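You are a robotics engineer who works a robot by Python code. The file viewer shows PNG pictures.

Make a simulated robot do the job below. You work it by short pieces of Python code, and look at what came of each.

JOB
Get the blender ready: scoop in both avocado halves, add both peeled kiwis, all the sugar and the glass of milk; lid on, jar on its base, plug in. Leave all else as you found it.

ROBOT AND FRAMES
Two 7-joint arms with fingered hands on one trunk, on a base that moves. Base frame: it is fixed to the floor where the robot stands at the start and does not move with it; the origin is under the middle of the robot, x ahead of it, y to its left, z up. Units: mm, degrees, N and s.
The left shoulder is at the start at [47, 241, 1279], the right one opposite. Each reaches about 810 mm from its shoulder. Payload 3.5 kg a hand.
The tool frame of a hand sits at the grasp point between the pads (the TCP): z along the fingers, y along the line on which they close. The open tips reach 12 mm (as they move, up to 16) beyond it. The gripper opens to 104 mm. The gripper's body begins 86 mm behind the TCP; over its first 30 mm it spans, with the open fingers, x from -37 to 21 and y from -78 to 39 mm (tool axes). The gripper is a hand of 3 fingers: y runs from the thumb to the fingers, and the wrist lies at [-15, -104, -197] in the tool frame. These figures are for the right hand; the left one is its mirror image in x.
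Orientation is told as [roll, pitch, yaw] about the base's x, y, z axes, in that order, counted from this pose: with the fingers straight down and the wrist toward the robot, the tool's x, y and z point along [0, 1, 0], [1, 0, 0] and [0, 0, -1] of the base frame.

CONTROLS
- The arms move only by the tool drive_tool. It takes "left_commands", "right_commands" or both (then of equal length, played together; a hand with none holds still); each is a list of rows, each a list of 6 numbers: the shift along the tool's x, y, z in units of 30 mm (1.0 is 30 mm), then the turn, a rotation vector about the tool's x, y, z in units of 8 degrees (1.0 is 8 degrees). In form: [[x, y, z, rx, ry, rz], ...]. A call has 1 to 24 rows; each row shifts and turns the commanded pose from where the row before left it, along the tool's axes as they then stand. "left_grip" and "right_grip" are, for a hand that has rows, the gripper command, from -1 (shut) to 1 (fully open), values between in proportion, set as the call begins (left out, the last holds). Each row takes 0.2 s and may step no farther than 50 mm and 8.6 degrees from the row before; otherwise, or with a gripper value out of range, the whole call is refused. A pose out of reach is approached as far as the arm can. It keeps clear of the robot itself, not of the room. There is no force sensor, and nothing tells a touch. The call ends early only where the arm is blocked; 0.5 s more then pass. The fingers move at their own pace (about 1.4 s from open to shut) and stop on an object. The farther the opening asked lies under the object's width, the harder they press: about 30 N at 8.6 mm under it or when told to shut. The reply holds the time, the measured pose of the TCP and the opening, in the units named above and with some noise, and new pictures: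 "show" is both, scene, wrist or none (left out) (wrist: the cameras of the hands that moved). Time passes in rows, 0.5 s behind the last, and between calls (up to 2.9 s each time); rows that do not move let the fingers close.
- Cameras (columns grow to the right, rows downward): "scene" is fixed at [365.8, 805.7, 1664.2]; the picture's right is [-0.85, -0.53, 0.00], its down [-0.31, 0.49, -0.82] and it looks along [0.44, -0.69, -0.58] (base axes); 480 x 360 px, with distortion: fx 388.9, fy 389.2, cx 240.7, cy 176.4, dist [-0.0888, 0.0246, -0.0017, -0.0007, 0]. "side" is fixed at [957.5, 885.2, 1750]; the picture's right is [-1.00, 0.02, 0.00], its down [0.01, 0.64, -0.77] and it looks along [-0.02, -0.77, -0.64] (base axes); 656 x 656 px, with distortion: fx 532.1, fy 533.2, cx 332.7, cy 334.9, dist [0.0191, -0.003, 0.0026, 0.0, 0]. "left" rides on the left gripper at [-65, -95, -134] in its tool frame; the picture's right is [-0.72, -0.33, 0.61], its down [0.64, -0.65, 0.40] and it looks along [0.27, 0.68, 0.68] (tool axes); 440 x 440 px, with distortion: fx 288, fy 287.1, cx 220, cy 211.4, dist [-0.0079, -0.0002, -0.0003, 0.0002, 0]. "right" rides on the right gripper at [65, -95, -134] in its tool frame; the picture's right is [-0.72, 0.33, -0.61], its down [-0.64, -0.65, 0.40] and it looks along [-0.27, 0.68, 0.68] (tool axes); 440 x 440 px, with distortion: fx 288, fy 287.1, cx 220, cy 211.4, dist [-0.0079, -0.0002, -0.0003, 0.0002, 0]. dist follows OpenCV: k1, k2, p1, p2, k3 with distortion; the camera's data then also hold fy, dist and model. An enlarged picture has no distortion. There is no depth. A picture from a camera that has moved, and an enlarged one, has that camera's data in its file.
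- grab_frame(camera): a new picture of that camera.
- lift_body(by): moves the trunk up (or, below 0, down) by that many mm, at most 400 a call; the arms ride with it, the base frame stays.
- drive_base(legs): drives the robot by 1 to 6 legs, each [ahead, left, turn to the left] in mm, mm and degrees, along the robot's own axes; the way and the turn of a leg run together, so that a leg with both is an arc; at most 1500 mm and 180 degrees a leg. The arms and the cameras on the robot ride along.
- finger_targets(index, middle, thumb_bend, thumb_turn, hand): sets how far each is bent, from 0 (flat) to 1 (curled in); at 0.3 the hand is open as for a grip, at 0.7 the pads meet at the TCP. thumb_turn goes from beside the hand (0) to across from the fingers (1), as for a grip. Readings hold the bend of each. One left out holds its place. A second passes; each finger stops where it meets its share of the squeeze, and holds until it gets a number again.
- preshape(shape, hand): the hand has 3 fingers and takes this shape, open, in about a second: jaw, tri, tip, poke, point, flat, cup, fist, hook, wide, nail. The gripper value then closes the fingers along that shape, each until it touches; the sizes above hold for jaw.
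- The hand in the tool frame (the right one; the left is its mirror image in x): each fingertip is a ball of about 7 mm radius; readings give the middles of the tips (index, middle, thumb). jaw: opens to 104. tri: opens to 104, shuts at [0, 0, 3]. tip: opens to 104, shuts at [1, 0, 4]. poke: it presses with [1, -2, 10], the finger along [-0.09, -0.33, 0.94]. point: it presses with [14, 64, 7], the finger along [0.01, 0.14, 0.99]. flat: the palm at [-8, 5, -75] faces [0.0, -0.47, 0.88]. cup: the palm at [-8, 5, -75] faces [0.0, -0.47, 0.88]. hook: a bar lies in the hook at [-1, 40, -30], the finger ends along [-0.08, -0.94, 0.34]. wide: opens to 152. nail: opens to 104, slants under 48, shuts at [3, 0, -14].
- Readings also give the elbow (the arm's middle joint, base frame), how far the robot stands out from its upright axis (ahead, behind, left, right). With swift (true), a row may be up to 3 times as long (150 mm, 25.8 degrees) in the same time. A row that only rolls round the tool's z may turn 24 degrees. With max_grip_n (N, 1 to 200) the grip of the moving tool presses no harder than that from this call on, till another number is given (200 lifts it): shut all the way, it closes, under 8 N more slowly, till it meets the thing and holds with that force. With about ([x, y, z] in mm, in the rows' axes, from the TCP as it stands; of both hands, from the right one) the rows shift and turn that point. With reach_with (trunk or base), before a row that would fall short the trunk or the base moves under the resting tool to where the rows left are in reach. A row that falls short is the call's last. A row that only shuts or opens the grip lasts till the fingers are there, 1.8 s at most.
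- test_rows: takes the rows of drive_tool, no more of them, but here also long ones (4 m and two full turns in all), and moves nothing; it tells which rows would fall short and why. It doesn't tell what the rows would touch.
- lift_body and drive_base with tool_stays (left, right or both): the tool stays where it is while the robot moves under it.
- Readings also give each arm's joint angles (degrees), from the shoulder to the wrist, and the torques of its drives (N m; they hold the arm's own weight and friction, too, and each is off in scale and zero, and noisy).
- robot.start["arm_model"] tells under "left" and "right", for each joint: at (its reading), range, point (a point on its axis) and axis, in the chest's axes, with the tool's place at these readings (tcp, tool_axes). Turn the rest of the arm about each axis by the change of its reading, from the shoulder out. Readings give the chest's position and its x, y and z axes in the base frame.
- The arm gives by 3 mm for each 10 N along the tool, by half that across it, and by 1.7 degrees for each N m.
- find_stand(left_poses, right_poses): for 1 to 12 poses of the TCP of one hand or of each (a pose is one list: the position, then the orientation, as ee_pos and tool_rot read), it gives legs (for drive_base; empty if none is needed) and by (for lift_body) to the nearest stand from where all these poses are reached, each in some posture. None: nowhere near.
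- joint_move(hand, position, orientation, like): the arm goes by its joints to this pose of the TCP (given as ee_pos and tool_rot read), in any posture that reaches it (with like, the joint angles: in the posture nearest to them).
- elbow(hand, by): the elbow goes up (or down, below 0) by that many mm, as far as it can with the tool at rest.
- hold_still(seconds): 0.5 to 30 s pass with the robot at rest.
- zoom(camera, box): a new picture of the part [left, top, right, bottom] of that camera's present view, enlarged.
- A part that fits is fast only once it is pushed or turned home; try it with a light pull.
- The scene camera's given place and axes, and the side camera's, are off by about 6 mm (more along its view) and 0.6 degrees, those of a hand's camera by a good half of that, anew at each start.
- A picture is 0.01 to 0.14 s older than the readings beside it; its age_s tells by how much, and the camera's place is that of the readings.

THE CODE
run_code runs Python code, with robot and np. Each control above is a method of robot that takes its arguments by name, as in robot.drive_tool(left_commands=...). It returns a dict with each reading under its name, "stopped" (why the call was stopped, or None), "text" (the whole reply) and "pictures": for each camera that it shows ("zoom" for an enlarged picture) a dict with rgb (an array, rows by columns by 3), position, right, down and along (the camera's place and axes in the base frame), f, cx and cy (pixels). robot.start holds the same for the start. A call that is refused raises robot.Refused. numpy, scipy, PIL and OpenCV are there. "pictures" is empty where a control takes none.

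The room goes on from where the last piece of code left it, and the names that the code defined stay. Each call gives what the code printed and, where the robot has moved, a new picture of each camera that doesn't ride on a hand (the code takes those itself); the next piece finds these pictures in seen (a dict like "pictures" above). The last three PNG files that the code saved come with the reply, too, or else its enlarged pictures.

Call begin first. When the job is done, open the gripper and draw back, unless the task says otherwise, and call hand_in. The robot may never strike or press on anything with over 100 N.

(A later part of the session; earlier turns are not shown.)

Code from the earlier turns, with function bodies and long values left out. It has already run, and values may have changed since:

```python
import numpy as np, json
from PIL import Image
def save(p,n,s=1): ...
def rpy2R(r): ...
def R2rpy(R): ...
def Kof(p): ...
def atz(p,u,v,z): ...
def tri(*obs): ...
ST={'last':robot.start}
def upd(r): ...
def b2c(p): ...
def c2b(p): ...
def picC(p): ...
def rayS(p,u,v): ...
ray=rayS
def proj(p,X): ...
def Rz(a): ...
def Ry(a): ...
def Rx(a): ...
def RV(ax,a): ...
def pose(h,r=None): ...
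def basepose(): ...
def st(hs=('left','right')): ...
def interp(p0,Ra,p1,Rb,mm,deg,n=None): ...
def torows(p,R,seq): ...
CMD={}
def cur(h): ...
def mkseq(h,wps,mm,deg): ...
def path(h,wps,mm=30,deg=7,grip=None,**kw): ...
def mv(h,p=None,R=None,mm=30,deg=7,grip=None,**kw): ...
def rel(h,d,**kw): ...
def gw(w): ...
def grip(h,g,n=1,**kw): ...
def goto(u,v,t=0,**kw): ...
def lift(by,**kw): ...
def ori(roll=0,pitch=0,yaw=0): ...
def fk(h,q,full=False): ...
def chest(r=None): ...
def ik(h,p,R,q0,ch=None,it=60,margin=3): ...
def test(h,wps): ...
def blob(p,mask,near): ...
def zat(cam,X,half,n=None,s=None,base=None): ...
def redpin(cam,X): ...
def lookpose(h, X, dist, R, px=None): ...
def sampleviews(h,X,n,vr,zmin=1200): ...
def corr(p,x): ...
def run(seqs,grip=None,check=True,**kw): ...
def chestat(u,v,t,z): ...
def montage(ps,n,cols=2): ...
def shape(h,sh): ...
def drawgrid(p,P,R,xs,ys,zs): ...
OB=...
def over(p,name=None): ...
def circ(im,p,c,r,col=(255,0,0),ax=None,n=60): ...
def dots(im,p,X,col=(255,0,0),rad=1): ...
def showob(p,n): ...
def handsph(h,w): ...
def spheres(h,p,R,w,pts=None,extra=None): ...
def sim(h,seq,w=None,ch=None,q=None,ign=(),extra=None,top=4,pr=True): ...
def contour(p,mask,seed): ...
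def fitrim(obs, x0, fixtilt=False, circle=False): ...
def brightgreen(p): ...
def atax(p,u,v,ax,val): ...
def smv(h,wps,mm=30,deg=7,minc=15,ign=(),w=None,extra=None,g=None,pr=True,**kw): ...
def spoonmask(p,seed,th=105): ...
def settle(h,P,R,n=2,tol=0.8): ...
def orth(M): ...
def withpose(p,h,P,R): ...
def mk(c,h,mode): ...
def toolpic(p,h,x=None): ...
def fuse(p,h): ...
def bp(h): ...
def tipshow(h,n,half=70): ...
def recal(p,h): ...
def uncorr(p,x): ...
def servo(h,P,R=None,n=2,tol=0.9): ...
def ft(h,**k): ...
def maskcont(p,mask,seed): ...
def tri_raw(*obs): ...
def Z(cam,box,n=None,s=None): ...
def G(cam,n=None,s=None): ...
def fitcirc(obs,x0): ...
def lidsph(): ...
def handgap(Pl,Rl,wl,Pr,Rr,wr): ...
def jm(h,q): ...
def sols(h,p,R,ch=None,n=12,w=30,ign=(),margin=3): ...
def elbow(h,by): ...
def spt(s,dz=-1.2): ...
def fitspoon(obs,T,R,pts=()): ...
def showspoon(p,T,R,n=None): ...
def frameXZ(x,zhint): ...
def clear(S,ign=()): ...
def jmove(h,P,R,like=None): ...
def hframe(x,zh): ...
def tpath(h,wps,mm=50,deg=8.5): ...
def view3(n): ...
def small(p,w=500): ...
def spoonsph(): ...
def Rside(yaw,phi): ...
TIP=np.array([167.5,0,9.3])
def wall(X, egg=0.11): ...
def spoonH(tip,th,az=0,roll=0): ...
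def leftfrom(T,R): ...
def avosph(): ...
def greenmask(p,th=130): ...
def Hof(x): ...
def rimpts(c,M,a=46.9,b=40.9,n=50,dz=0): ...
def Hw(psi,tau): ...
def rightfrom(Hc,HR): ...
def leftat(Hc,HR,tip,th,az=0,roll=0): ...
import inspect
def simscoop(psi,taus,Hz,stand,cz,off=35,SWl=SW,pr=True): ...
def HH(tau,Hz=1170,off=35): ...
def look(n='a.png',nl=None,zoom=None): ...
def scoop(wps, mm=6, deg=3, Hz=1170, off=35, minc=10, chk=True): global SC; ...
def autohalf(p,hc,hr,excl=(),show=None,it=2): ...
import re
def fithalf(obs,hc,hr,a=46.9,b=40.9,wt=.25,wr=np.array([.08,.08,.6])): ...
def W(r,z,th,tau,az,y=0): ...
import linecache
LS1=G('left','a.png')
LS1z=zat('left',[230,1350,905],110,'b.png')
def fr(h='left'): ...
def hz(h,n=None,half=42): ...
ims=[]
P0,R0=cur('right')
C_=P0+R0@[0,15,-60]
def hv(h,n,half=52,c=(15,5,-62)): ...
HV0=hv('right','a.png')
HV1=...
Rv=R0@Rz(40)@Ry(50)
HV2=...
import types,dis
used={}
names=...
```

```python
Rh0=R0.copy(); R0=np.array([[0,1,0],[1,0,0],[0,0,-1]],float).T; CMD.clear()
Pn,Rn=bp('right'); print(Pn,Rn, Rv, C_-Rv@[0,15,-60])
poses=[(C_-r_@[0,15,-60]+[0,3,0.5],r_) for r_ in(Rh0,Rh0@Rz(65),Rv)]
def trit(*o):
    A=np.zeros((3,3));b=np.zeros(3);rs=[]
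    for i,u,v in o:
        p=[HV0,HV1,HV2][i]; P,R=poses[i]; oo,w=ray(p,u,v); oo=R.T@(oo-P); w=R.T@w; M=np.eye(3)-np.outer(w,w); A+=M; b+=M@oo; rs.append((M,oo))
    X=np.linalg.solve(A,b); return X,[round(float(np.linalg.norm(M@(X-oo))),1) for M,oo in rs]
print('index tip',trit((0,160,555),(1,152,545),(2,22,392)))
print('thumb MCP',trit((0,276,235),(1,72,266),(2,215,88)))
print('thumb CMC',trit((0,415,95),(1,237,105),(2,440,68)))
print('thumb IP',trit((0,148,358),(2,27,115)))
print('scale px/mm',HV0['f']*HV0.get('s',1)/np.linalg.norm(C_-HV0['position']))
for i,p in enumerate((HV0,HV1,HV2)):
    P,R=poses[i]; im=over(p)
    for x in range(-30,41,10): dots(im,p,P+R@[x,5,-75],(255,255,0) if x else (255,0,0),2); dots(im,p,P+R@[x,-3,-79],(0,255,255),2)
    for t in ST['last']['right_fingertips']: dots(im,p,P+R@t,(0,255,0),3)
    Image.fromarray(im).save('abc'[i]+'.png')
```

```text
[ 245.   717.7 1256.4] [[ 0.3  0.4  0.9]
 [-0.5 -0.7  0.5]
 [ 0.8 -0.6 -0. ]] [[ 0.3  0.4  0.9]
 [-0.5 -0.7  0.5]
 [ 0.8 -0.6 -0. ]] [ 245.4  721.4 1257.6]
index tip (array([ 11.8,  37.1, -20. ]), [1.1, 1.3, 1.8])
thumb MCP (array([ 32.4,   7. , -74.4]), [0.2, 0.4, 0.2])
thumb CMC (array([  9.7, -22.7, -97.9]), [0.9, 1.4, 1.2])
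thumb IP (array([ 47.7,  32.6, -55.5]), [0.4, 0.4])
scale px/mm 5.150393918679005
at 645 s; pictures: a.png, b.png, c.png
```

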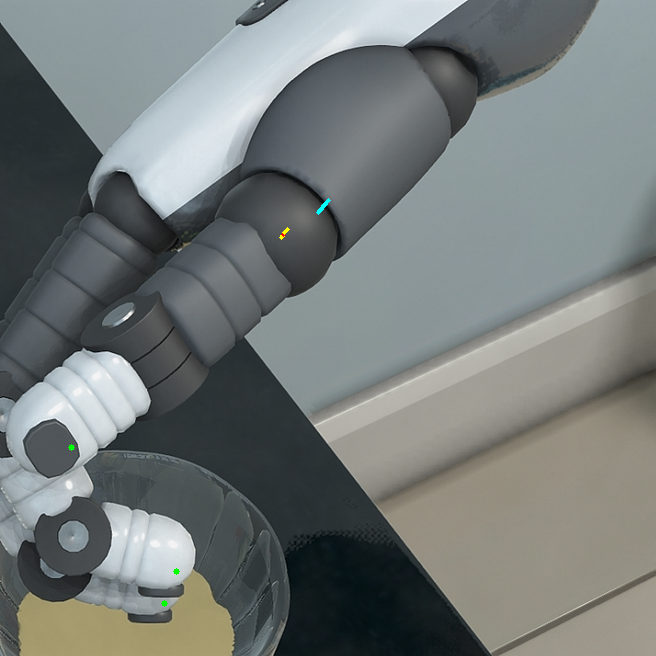

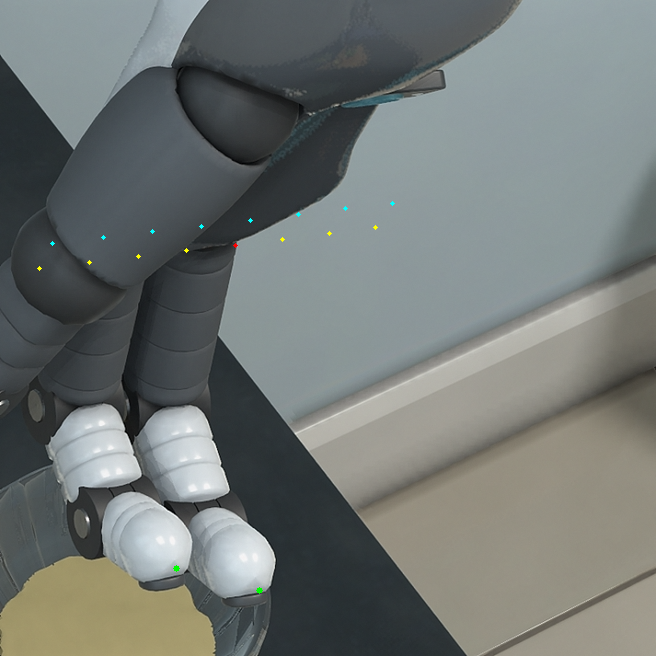

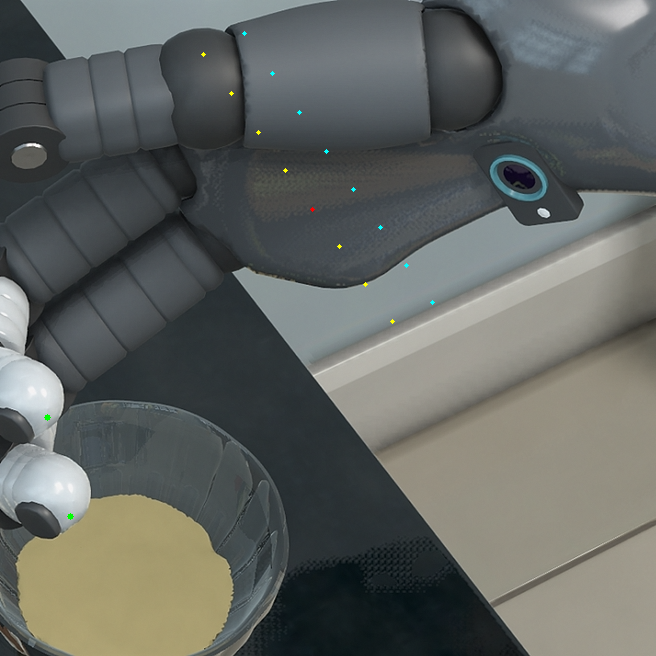

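```python
print('rack corner',atz(LS1,285,628,1010),atz(LS1,285,628,960),'towel',atz(LS1z,190,168,908),atz(LS1z,878,645,908),atz(LS1z,0,405,908))
SHP={'left':'jaw','right':'jaw'}
_handsph=handsph if '_handsph' not in globals() else _handsph
def hooksph(h,w):
    a=np.clip(w/40,0,1); L=lambda c,o:np.array(c)+(np.array(o)-np.array(c))*a
    ch=[[((10,30,-84),13),(L((9,15,-38),(9,58,-44)),10),(L((8,-5,-46),(8,50,-20)),8.5),(L((7,2,-60),(8,34,-16)),7.5)],
        [((-14,34,-82),13),(L((-12,15,-37),(-12,63,-39)),10),(L((-11,-7,-48),(-11,54,-14)),8.5),(L((-10,0,-65),(-10,38,-9)),7.5)],
        [((10,-23,-98),15),((21,-8,-86),16),((32,7,-74),12),((47,32,-55),11),((47,49,-43),8.5)]]
    S=[]
    for c in ch:
        for (p,r),(q,s) in zip(c[:-1],c[1:]):
            for t in(0,.33,.66): S.append(list(np.array(p)*(1-t)+np.array(q)*t)+[r*(1-t)+s*t])
        S.append(list(c[-1][0])+[c[-1][1]])
    S+=[[-8,15,-93,19],[-8,-10,-105,24],[-10,-40,-118,30],[-15,-62,-140,38],[-15,-83,-168,40],[-15,-104,-197,50],[69,-105,-144,23],[30,-85,-140,14]]
    S=np.array(S,float)
    if h=='left': S[:,0]*=-1
    return S
def handsph(h,w): return hooksph(h,w) if SHP[h]=='hook' else _handsph(h,w)
SHP['left']='hook'
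# nominal spoon in the left hook: underside on thumb (s=14) and palm edge (s=68)
A_=np.array([-27,1,-62.5]); B_=np.array([21,5,-78.5]); dH=(B_-A_)/np.linalg.norm(B_-A_); nH=np.array([0.30,-0.45,0.84]); nH-=dH*(nH@dH); nH/=np.linalg.norm(nH)
d_s=spt(68)-spt(18); d_s/=np.linalg.norm(d_s); n_s=np.array([-d_s[2],0,d_s[0]])
HKR=np.array([dH,np.cross(nH,dH),nH]).T@np.array([d_s,np.cross(n_s,d_s),n_s]); HKT=A_+nH*1.2-HKR@spt(17)
print(HKT,HKT+HKR@TIP,HKR)
def lefthook(T,R): Rl=R@HKR.T; return T-Rl@HKT,Rl
for base,yaw,Pp in [((-250,1330,10),95,[150,1370,1020]),((-250,1330,0),80,[150,1370,1020]),((-280,1330,0),85,[130,1350,1020]),((-280,1330,-10),75,[130,1350,1020])]:
    ch=chestat(*base,1330); Rr=ori(0,0,yaw); Rs_=Rz(yaw+90); T_=np.array(Pp)-Rs_@spt(90)+[0,0,2]
    Pl,Rl=lefthook(T_,Rs_)
    print(base,yaw,'gap',handgap(Pl,Rl,40,np.array(Pp,float),Rr,6),handgap(Pl,Rl,3,np.array(Pp,float),Rr,6),Pl,clear(spheres('left',Pl,Rl,40))['counter'])
    print('  R',[(s[0],s[1],s[2]) for s in sols('right',np.array(Pp,float),Rr,ch,n=6)[:1]],'pick',[(s[0],s[1],s[2]) for s in sols('right',np.array([208,1332,920.]),ori(0,0,31),ch,n=6)[:1]])
    print('  L',[(s[0],s[1],s[2]) for s in sols('left',Pl,Rl,ch,n=10)[:2]])
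```

```text
rack corner [ 429.9 1589.5 1010. ] [ 485.5 1624.8  960. ] towel [ 420.9 1332.2  908. ] [ 128.6 1349.1  908. ] [ 433.9 1473.8  908. ]
[-41.2  -2.5 -53.3] [ 106.1   23.4 -129.2] [[ 0.9  0.1  0.5]
 [ 0.2  0.9 -0.4]
 [-0.5  0.4  0.7]]
(-250, 1330, 10) 95 gap (-3.1, (np.int64(34), np.int64(19))) (-3.1, (np.int64(34), np.int64(19))) [ 233.1 1347.9 1067.3] (np.float64(21.25081512699842), np.int64(38))
  R [(38, 93, array([ 47.8,  26.5, -53.3, 105.7,  68.6, -75.7, -25. ]))] pick [(10, 88, array([  7.9, -12.5, -10.8, 105.3,  -3.9, -75.9, -13. ]))]
  L [(40, 24, array([  51.8,   17.5,  -96. ,   64.3,   36.2,   54.5, -126.6])), (36, 23, array([  32.1,   12.9,  -57.2,   64.3,  -12.6,   50.2, -100.4]))]
(-250, 1330, 0) 80 gap (-3.1, (np.int64(34), np.int64(19))) (-3.1, (np.int64(34), np.int64(19))) [ 224.5 1327.1 1067.3] (np.float64(21.25081512699842), np.int64(38))
  R [(42, 121, array([  87.3,   21.8, -104. ,  101.5,   79.6,  -38.3,    2.4]))] pick [(9, 88, array([ 13.9, -13.8, -20.2,  95.3,  -2.2, -73.7, -11.4]))]
  L [(49, 23, array([  50.1,   25.8,  -91. ,   65.4,   23.6,   61.3, -114.8])), (45, 23, array([ 34.1,  21.9, -59.3,  65.4, -10.2,  59.4, -96.2]))]
(-280, 1330, 0) 85 gap (-3.1, (np.int64(34), np.int64(19))) (-3.1, (np.int64(34), np.int64(19))) [ 208.  1313.8 1067.3] (np.float64(21.25081512699842), np.int64(38))
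  R [(37, 121, array([ 48.3,  16.4, -53. ,  99. ,  62.9, -77.9, -24.1]))] pick [(9, 88, array([ 19.7, -13.7, -18.7,  88.1,  -0.3, -71.8, -11.4]))]
  L [(47, 23, array([  52.6,   23.5,  -96.3,   65.4,   34.4,   58.6, -123. ])), (42, 23, array([ 32.6,  19. , -56.8,  65.4, -10.5,  54.2, -98.7]))]
(-280, 1330, -10) 75 gap (-3.1, (np.int64(34), np.int64(19))) (-3.1, (np.int64(34), np.int64(19))) [ 200.5 1300.8 1067.3] (np.float64(21.25081512699842), np.int64(38))
  R [(35, 134, array([  88.2,   11.8, -105. ,   92.3,   87.3,  -37.4,   -4.9]))] pick [(13, 88, array([  49.7,    3.7,  -69.7,   75.9, -151.4,   58.1, -153.6]))]
  L [(53, 24, array([  48.5,   33.8,  -89.9,   70.3,   26.2,   61.9, -117.5])), (52, 23, array([ 30.3,  29. , -55.6,  70.2,  -7.6,  59.1, -97.6]))]
at 645 s; pictures: none, as the robot has not moved
```

```python
shape('right','jaw')
smv('right',[([200,700,1240],ori(20,0,0)),([180,700,1230],ori(0,0,15))],w=104)
smv('left',[([130,1094,1330],ori(0,-40,-20))],w=40)
goto(-270,1390,8); st()
a=G('right','a.png'); b=G('left','b.png')
```

```text
right ikerr 0.0 q [ 79.7  33.8 -65.9 112.5  53.7 -92.2  59.4] elb [  13.6  403.4 1334.8] [('glassB', (152, 2, 49)), ('glassA', (204, 12, 32)), ('seat', (207, 0, 16)), ('base', (209, 0, 16))]
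left ikerr 0.0 q [  37.1   11.3   29.   129.7 -129.6  100.7  163.5] elb [-117.1 1093.9 1153.7] [('jar', (248, 0, 19)), ('counter', (252, 2, 49)), ('spout', (263, 0, 19)), ('glassA', (266, 2, 49))]
t 655.9 base [-272.2 1391.1    8.7] chest [-259.7 1393.9 1379.4] trunk [-473.0, 281.0]
left [ 147.  1751.2 1329. ] rpy [  0.  -40.  -15.9] w 0.0 hook q [  35.8   13.3   27.6  129.7 -128.9   98.4  165.1] elb [-107.2 1741.3 1152. ]
right [ 221.7 1362.2 1231.7] rpy [ 0.2 -0.4 18.7] w 97.2 jaw q [ 76.   32.3 -61.4 113.   51.1 -94.9  57.6] elb [  75.7 1061.1 1320.6]
at 657 s; pictures: scene, side, a.png, b.png
```

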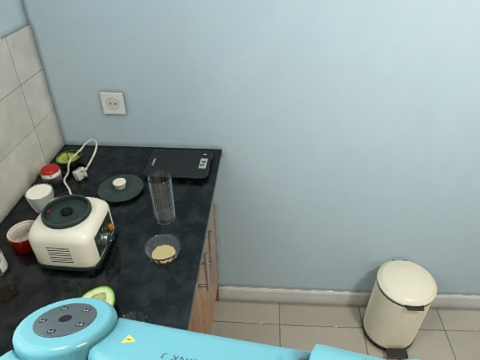

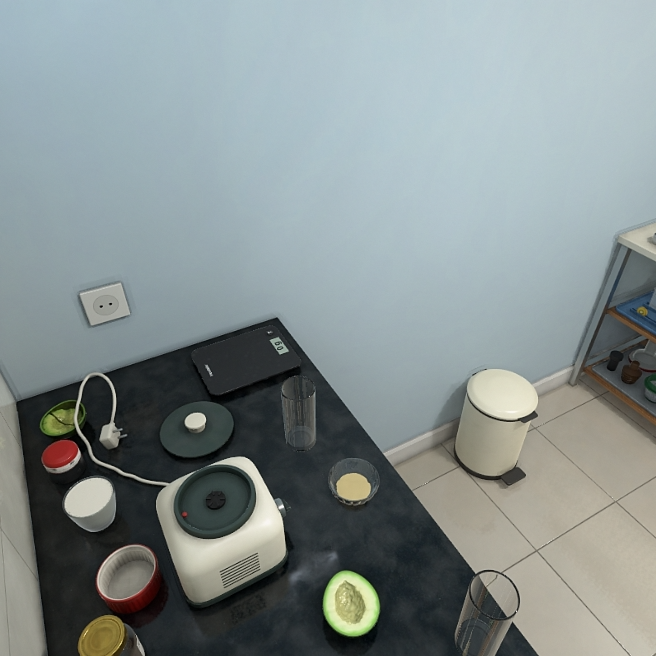

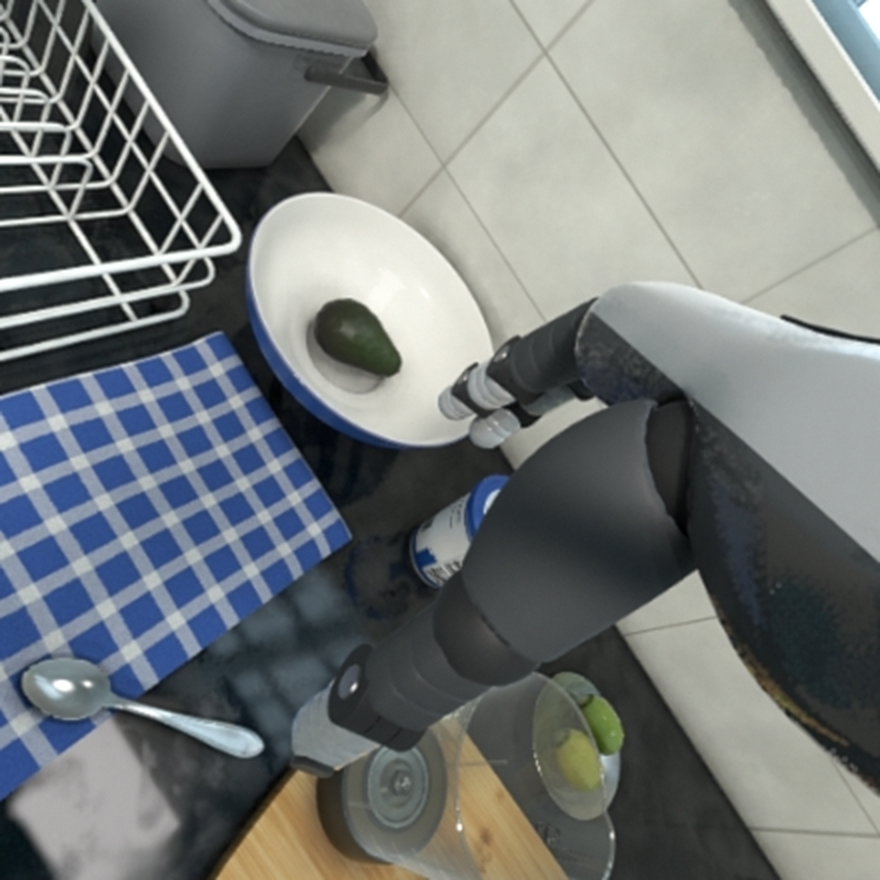

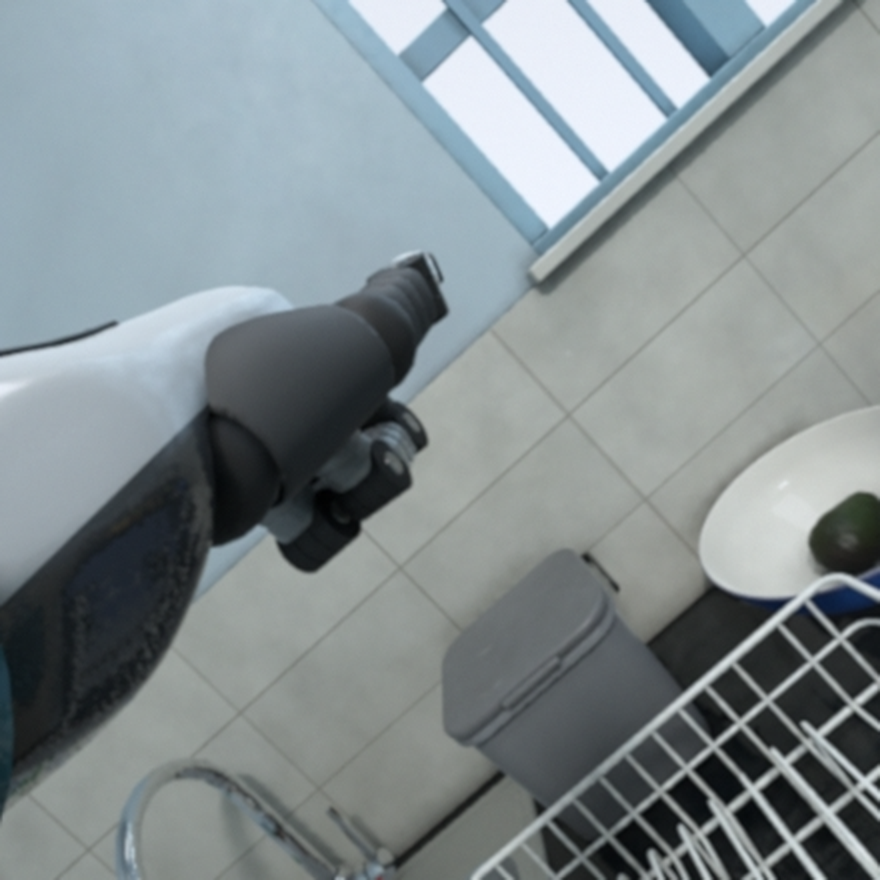

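```python
rk=tri((a,236,242),(b,835,579),(LS1,285,630)); print(rk)
rk=rk[0] if isinstance(rk,tuple) else rk
print(atz(a,2,288,rk[2]),atz(LS1,408,878,rk[2]))
for i,u in enumerate(range(110,420,50)): OB['rack%d'%i]=[u,rk[1]+45,50,rk[2]+5]; OB['rackb%d'%i]=[u,rk[1]+130,50,rk[2]+5]
RS1=zat('right',[210,1328,915],80,'a.png')
smv('right',[([205,1335,1040],ori(0,0,31.4))],g=gw(24),w=60,minc=12)
RS2=zat('right',[210,1328,915],110,'b.png'); st()
```

```text
(array([ 417.1, 1582.9, 1020.8]), [1.2, 0.9, 0.4])
[ 252.2 1587.1 1020.8] [ 222.6 1589.5 1020.8]
right ikerr 0.0 q [ 54.4  42.2 -71.6 111.9  35.9 -65.4  47.1] elb [  18.9 1008.2 1239.6] [('jhandle', (56, 6, 12)), ('jar', (100, 6, 34)), ('counter', (128, 6, 9)), ('bigbowl', (164, 6, 16))]
t 661.0 base [-272.1 1391.     8.7] chest [-260.7 1393.5 1377.9] trunk [-473.0, 281.0]
left [ 147.9 1751.5 1327.9] rpy [  0. -40. -16.] w 0.0 hook q [  36.    13.4   27.6  129.7 -128.8   98.5  165.3] elb [-106.6 1742.1 1152.3]
right [ 206.  1334.3 1038.5] rpy [-0.1 -0.1 31.3] w 26.7 jaw q [ 54.4  42.1 -71.4 111.6  35.9 -65.4  46.9] elb [  21.7 1007.7 1236. ]
at 661 s; pictures: scene, side, a.png, b.png
```

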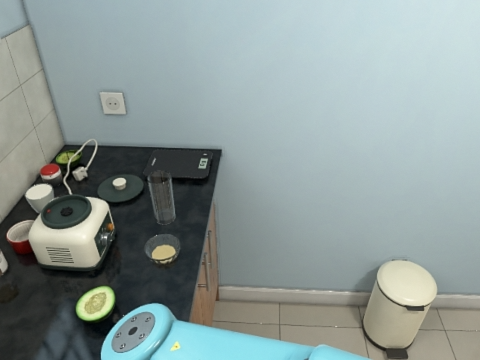

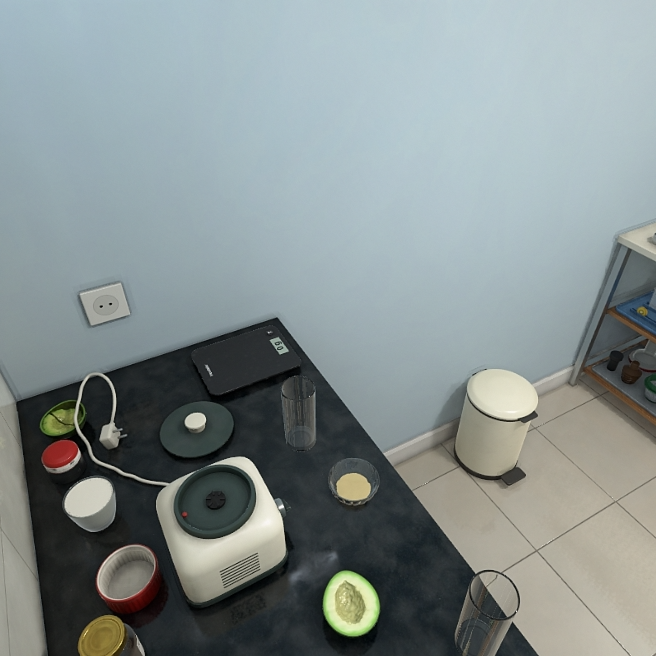

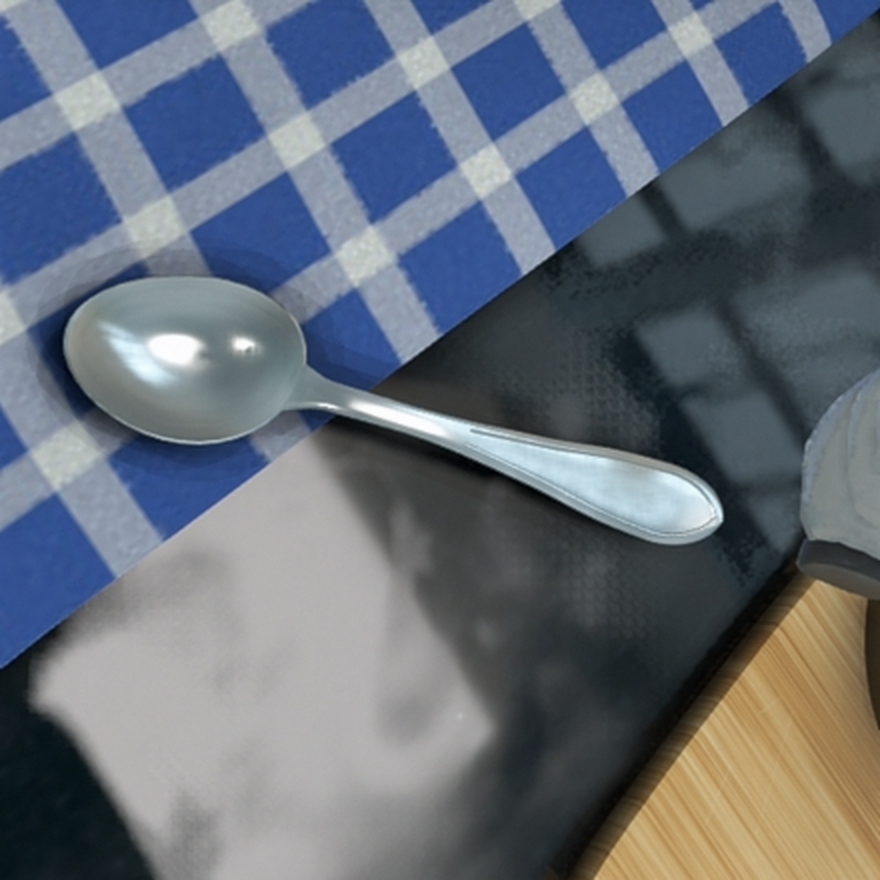

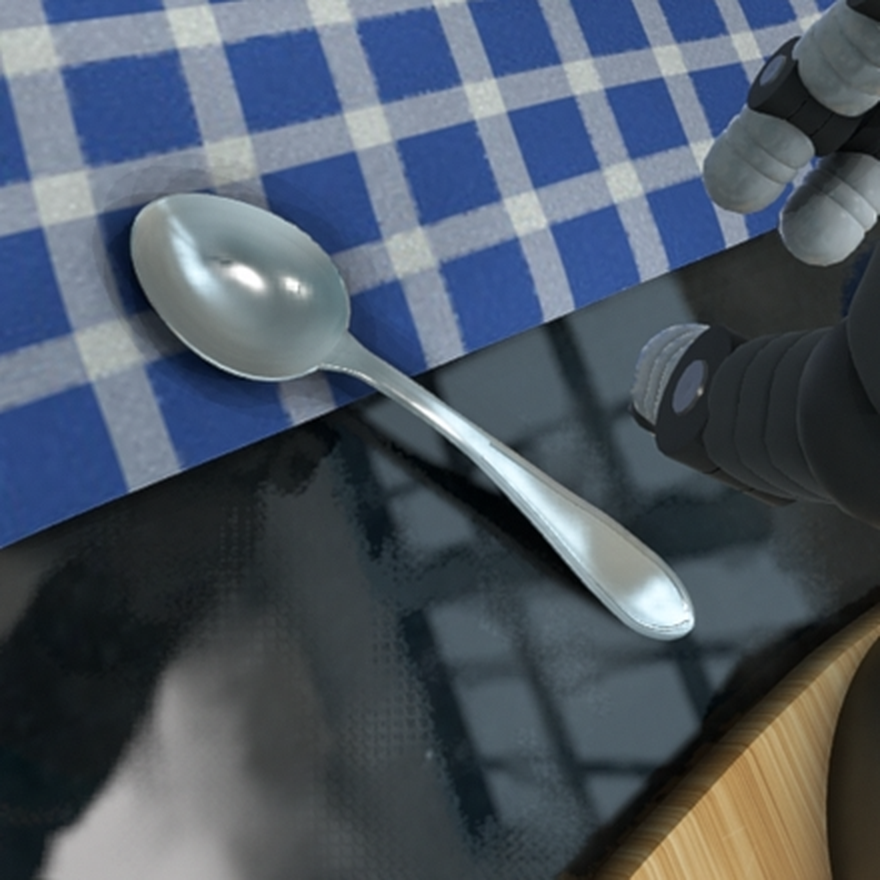

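```python
P1=np.array([(64,345),(85,300),(140,279),(210,278),(270,297),(303,335),(345,385),(470,422),(570,441),(660,462),(710,485),(722,520),(690,542),(640,538),(560,503),(460,455),(340,416),(250,435),(190,444),(120,425),(80,390)],float)
P2=np.array([(132,235),(150,203),(200,193),(260,210),(315,245),(347,290),(385,362),(490,435),(590,505),(660,560),(692,605),(680,637),(640,633),(590,588),(530,520),(470,458),(380,392),(290,380),(220,368),(165,320),(137,275)],float)
P3=np.array([(636,181),(610,215),(607,280),(612,400),(611,490),(575,535),(563,590),(580,650),(626,687),(668,660),(686,595),(670,540),(634,480),(640,370),(660,270),(662,210)],float)
Ts=np.array([255,1255,901.]); Rs=Rz(121.4)@Ry(-3)
Ts,Rs,e=fitspoon([(RS1,P1),(RS2,P2),(LS1z,P3)],Ts,Rs); print(Ts,Rs[:,0],Rs[:,2],e,np.degrees(np.arctan2(Rs[1,0],Rs[0,0])))
for s in(80,90,100): print(s,Ts+Rs@spt(s))
print('towel pts',tri((RS1,368,255),(RS2,408,252),(LS1z,520,497)),tri((RS1,487,172),(RS2,525,210),(LS1z,438,437)))
print(atz(RS2,380,392,908),atz(RS2,560,315,908),atz(RS2,180,472,908))
showspoon(RS2,Ts,Rs,'b.png');
```

```text
[ 255.8 1255.2  901.7] [-0.5  0.9  0. ] [-0. -0.  1.] 0.7822807963262354 120.27678554890518
80 [ 214.8 1323.6  917.3]
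90 [ 209.8 1332.2  918.3]
100 [ 204.8 1340.8  918. ]
towel pts (array([ 226.2, 1371.1,  904. ]), [0.9, 0.7, 0.2]) (array([ 258.4, 1369.8,  908.3]), [0.8, 0.5, 0.3])
[ 204.  1343.5  908. ] [ 254.8 1341.2  908. ] [ 160.9 1346.4  908. ]
at 661 s; pictures: b.png
```

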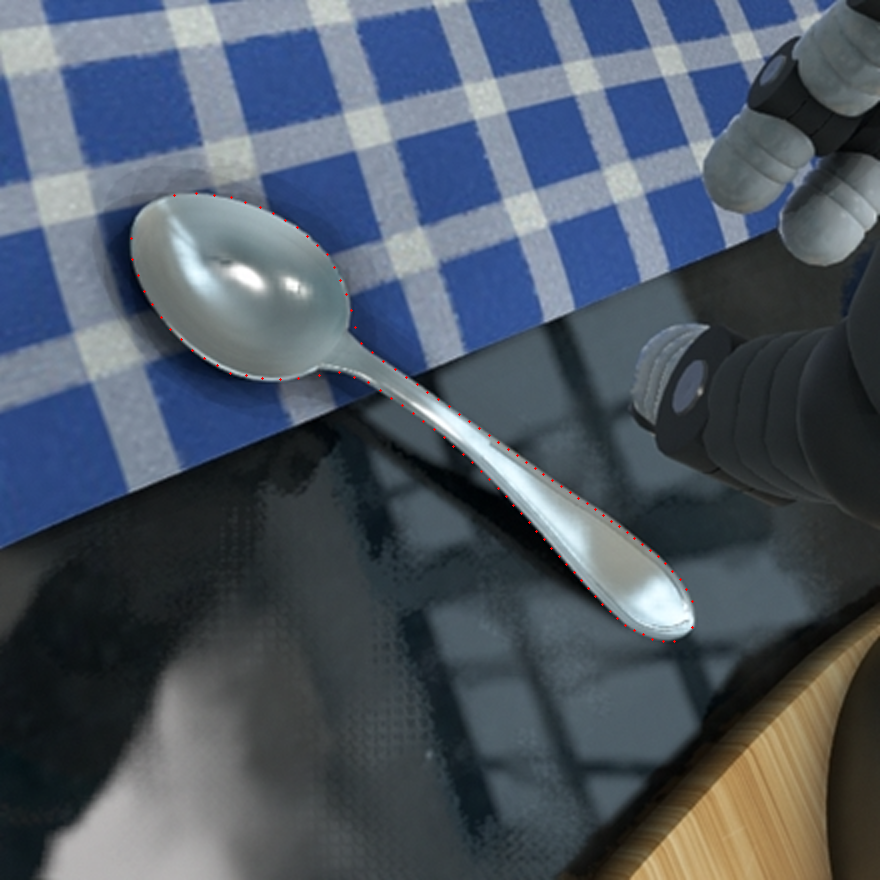

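```python
Rg=ori(0,0,30.3); Pg=Ts+Rs@spt(92); Pg[2]=917.5
grip('right',gw(20),n=2)
smv('right',[(Pg+[0,0,22],Rg)],w=20,minc=10); servo('right',Pg+[0,0,22],n=2); BX2=[110,170,330,390]
p0=Z('right',BX2)
rel('right',[0,0,-22],mm=5); print(bp('right')[0]-Pg); fr('right'); p1=Z('right',BX2)
grip('right',-1,n=10,max_grip_n=6); fr('right'); p2=Z('right',BX2)
Image.fromarray(np.hstack([small(p,600) for p in(p0,p1,p2)])).save('a.png')
```

```text
right ikerr 0.0 q [ 45.8  37.7 -75.   98.2  25.7 -53.   48.2] elb [   0.6 1025.8 1198.6] [('counter', (27, 3, 9)), ('jhandle', (47, 3, 33)), ('jar', (79, 3, 36)), ('bigbowl', (152, 3, 13))]
at [ 208.4 1333.2  939.6] err [-0.3 -0.7  0.1]
[ 0.7 -0.8 -0.5]
18.4 [[5.5, 16.4, 4.1], [-10.7, 17.5, 4.0], [0.3, -16.9, 3.0]] [0.62, 0.62, 0.63, 1.0]
0.0 [[5.2, 0.7, 4.2], [-11.9, 4.6, 3.0], [-0.7, -3.4, 1.7]] [0.7, 0.71, 0.7, 1.0]
at 668 s; pictures: scene, side, a.png
```

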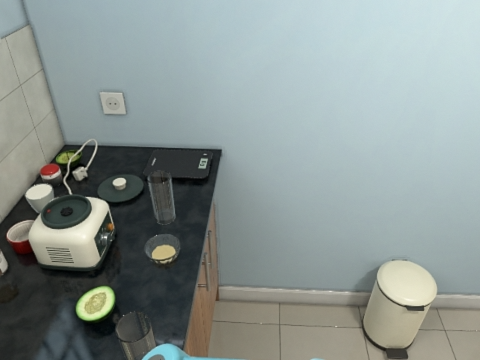

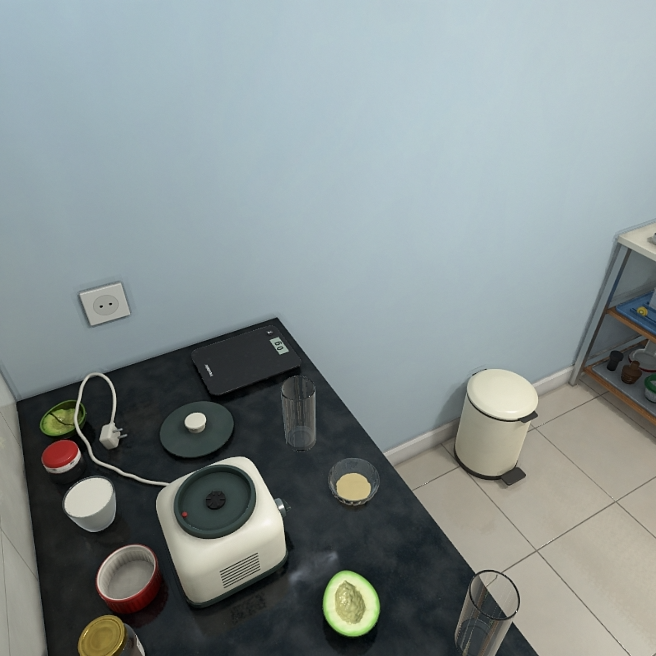

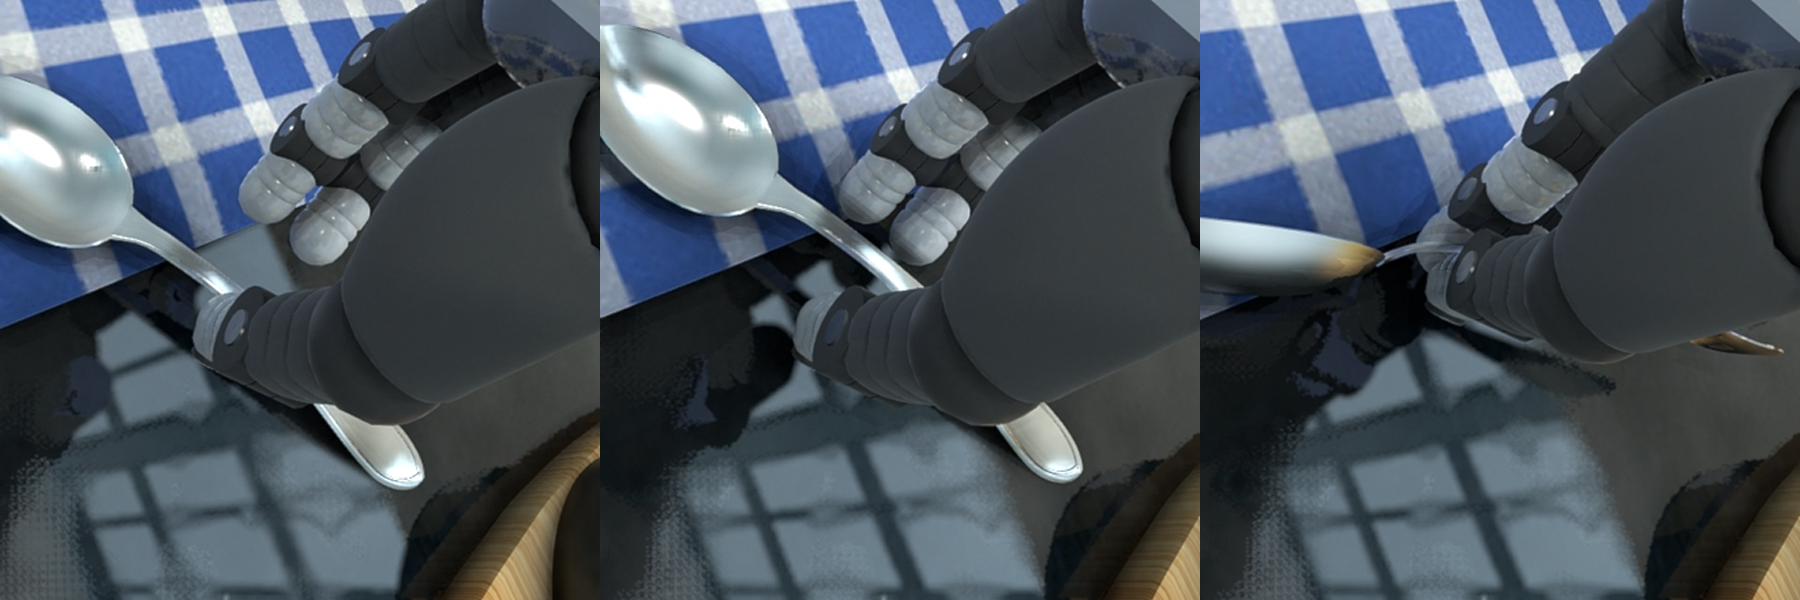

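```python
shape('left','hook')
a=G('right','a.png'); st(); fr('right')
```

```text
t 668.7 base [-272.1 1391.     8.7] chest [-260.3 1393.6 1380.5] trunk [-473.0, 281.0]
left [ 147.9 1751.5 1327.7] rpy [  0. -40. -16.] w 37.6 hook q [  35.7   13.3   27.6  129.7 -128.9   98.3  165.1] elb [-109.1 1743.2 1151.1]
right [ 209.7 1332.5  917.5] rpy [ 0.   0.1 30.3] w 0.0 jaw q [ 43.8  36.1 -75.2  94.1  23.8 -49.9  48. ] elb [  -3.7 1033.7 1191.3]
0.0 [[5.2, 0.7, 4.2], [-11.9, 4.6, 3.0], [-0.7, -3.4, 1.7]] [0.7, 0.71, 0.7, 1.0]
at 669 s; pictures: scene, side, a.png
```

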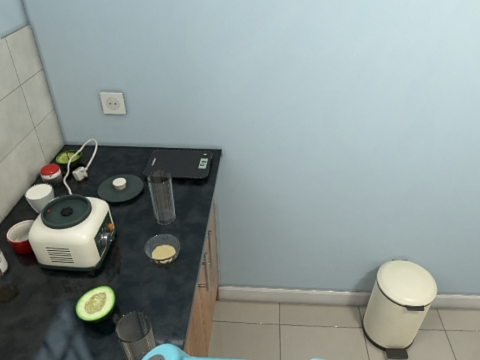

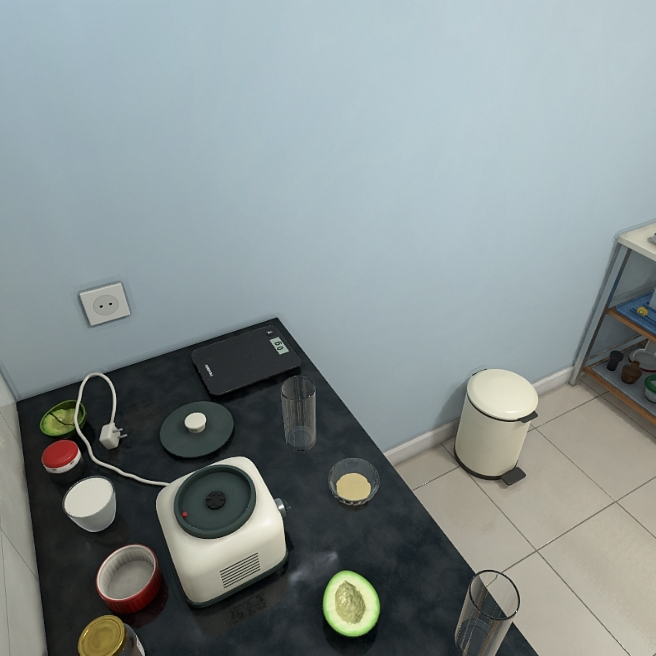

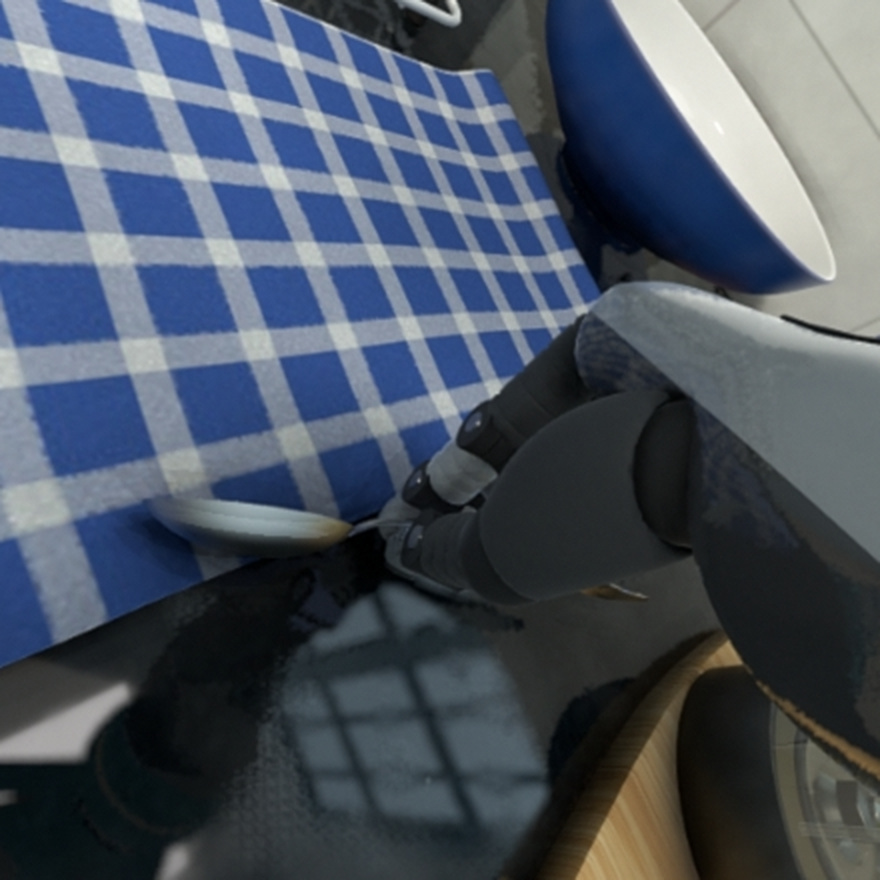

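```python
rel('right',[-6,3,30],mm=4); fr('right'); a=G('right','a.png')
X_=pose('right')[0]
for R_ in(ori(40,0,-80),ori(50,-10,-70),ori(30,0,-60),ori(0,0,-60),ori(0,0,-90),ori(0,-20,-70)):
    P_=lookpose('left',X_,300,R_,px=(330,230)); s=sols('left',P_,R_,n=6,w=40)
    print(P_,handgap(P_,R_,40,*pose('right'),5)[0],min(v[0] for v in clear(spheres('left',P_,R_,40)).values()).round(),[(x[0],x[1],x[2]) for x in s[:2]])
```

```text
0.0 [[5.2, 0.7, 4.2], [-11.9, 4.6, 3.0], [-2.0, -3.8, 2.9]] [0.7, 0.71, 0.7, 1.0]
[ 155.3 1377.9 1080.7] -19.8 103.0 [(32, 142, array([ 36.4,  10.2, -61. , 111.7,  17.2, -68.2, -29.2])), (6, 188, array([  8.3, -17.4, -31.7, 111.7,   4.1, -76.4, -72.7]))]
[ 120.4 1380.8 1061.1] -15.4 133.0 [(26, 177, array([ 13.7,   9.4, -59.8, 117.7, -16.2, -56.1, -23. ])), (20, 196, array([ -1.9,  -2.6, -45.2, 117.7, -12.2, -50.9, -48.4]))]
[ 164.6 1370.8 1085.7] -25.8 79.0 [(18, 146, array([ 30.1,  -5.3, -51.4, 105. ,   3.3, -82.7, -21.3])), (7, 185, array([ 18.5, -16.4, -40. , 105. ,  -6.4, -82.2, -38.6]))]
[ 226.6 1406.6 1075.4] 32.0 68.0 [(30, 210, array([  95.1,    8.4, -117.2,   75.5,  106.5,  -28.4,   -8.9])), (22, 139, array([ 49.1,  -0.8, -41.3,  75.6,  46. , -77.9, -23.5]))]
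[ 258.9 1385.7 1075.4] 30.6 36.0 [(10, 214, array([ 74. , -12.9, -60.6,  24.1, -92.1,  72.7, 108.3])), (10, 214, array([ 73.8, -12.9, -59.8,  24.4,  86.9, -72.9, -71.5]))]
[ 224.5 1440.1 1050.6] 51.6 101.0 [(43, 126, array([ 52.8,  20. , -60.7,  75.5,  90.6, -47.4, -48.6])), (41, 126, array([ 50.5,  18.7, -56.5,  75.5, -92.7,  50.1, 131.3]))]
at 671 s; pictures: scene, side, a.png
```

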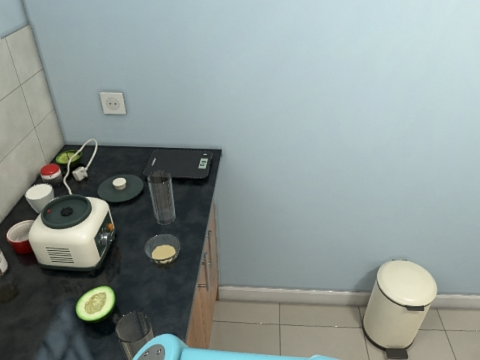

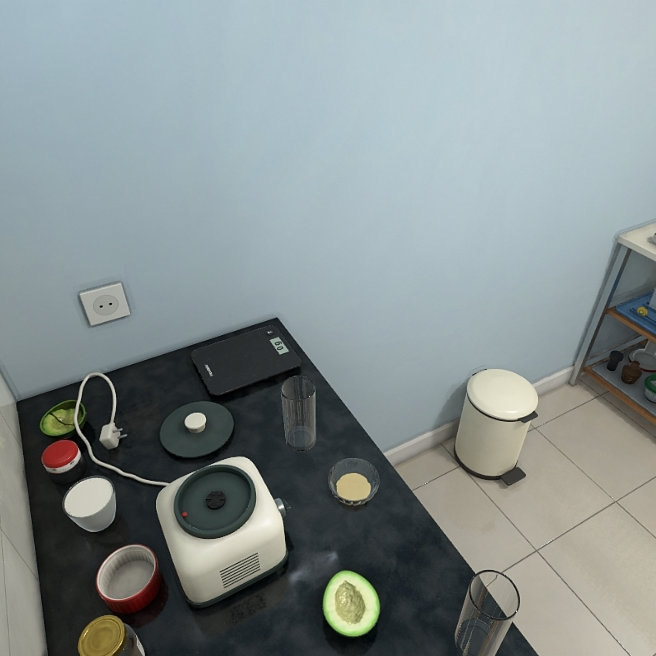

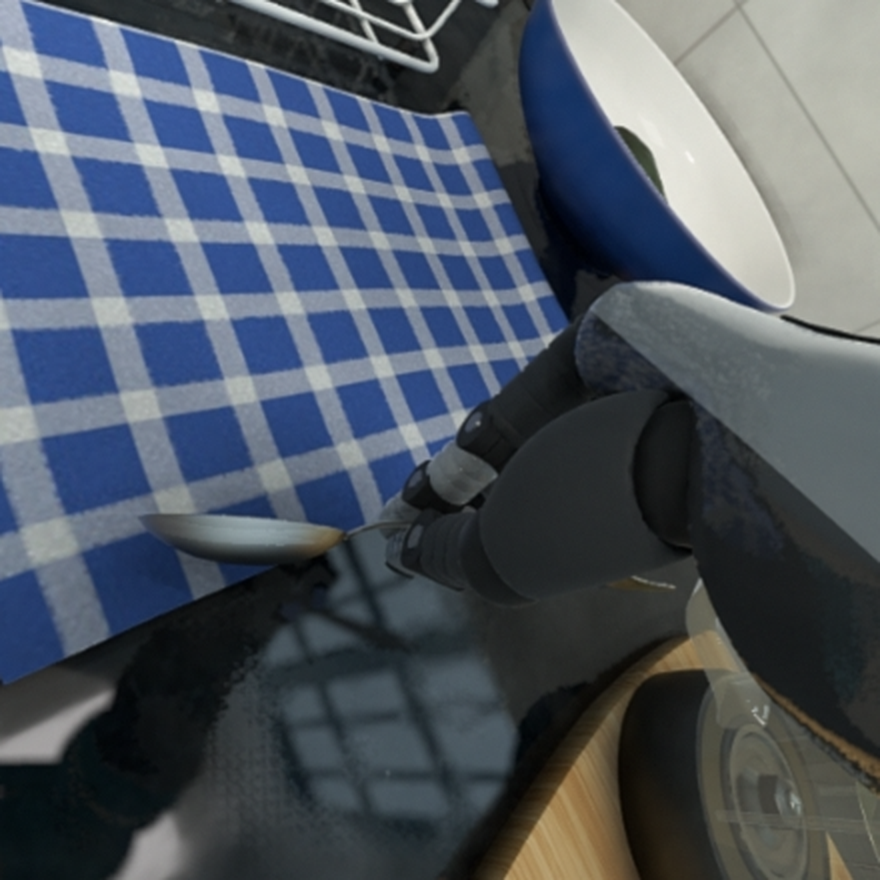

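```python
Rq=ori(0,-20,-70)
jmove('left',[200,1580,1300],Rq,like=[60,35,-60,80,80,-47,-40]); st(['left'])
smv('left',[([215,1480,1080],Rq)],w=40)
st(['left'])
za=Z('right',[50,130,350,430],'a.png'); zb=zat('left',pose('right')[0],90,'b.png')
```

```text
t 676.0 base [-272.1 1391.     8.7] chest [-260.2 1393.5 1381. ] trunk [-473.0, 281.0]
left [ 199.2 1580.5 1299.4] rpy [ -0.1 -20.  -70.1] w 39.7 hook q [ 73.1  39.6 -47.   89.2 106.8 -72.8 -35. ] elb [ -67.3 1845.3 1321.7]
t 676.0 base [-272.1 1391.     8.7] chest [-260.2 1393.5 1381. ] trunk [-473.0, 281.0]
left [ 199.2 1580.5 1299.4] rpy [ -0.1 -20.  -70.1] w 39.7 hook q [ 73.1  39.6 -47.   89.2 106.8 -72.8 -35. ] elb [ -67.3 1845.3 1321.7]
left ikerr 0.0 q [ 53.   26.9 -57.7  82.6  92.6 -51.1 -46.9] elb [ -68.6 1782.3 1217.3] [('rack2', (123, 8, 35)), ('rack1', (124, 8, 35)), ('rack3', (128, 8, 35)), ('rack0', (131, 8, 39))]
t 678.2 base [-272.1 1391.     8.7] chest [-260.9 1392.8 1379.3] trunk [-473.0, 281.0]
left [ 216.4 1479.8 1078.8] rpy [ -0.2 -20.  -70.1] w 39.7 hook q [ 53.1  26.6 -57.2  82.2  92.6 -51.8 -47. ] elb [ -65.8 1781.1 1211.7]
at 678 s; pictures: scene, side, a.png, b.png
```

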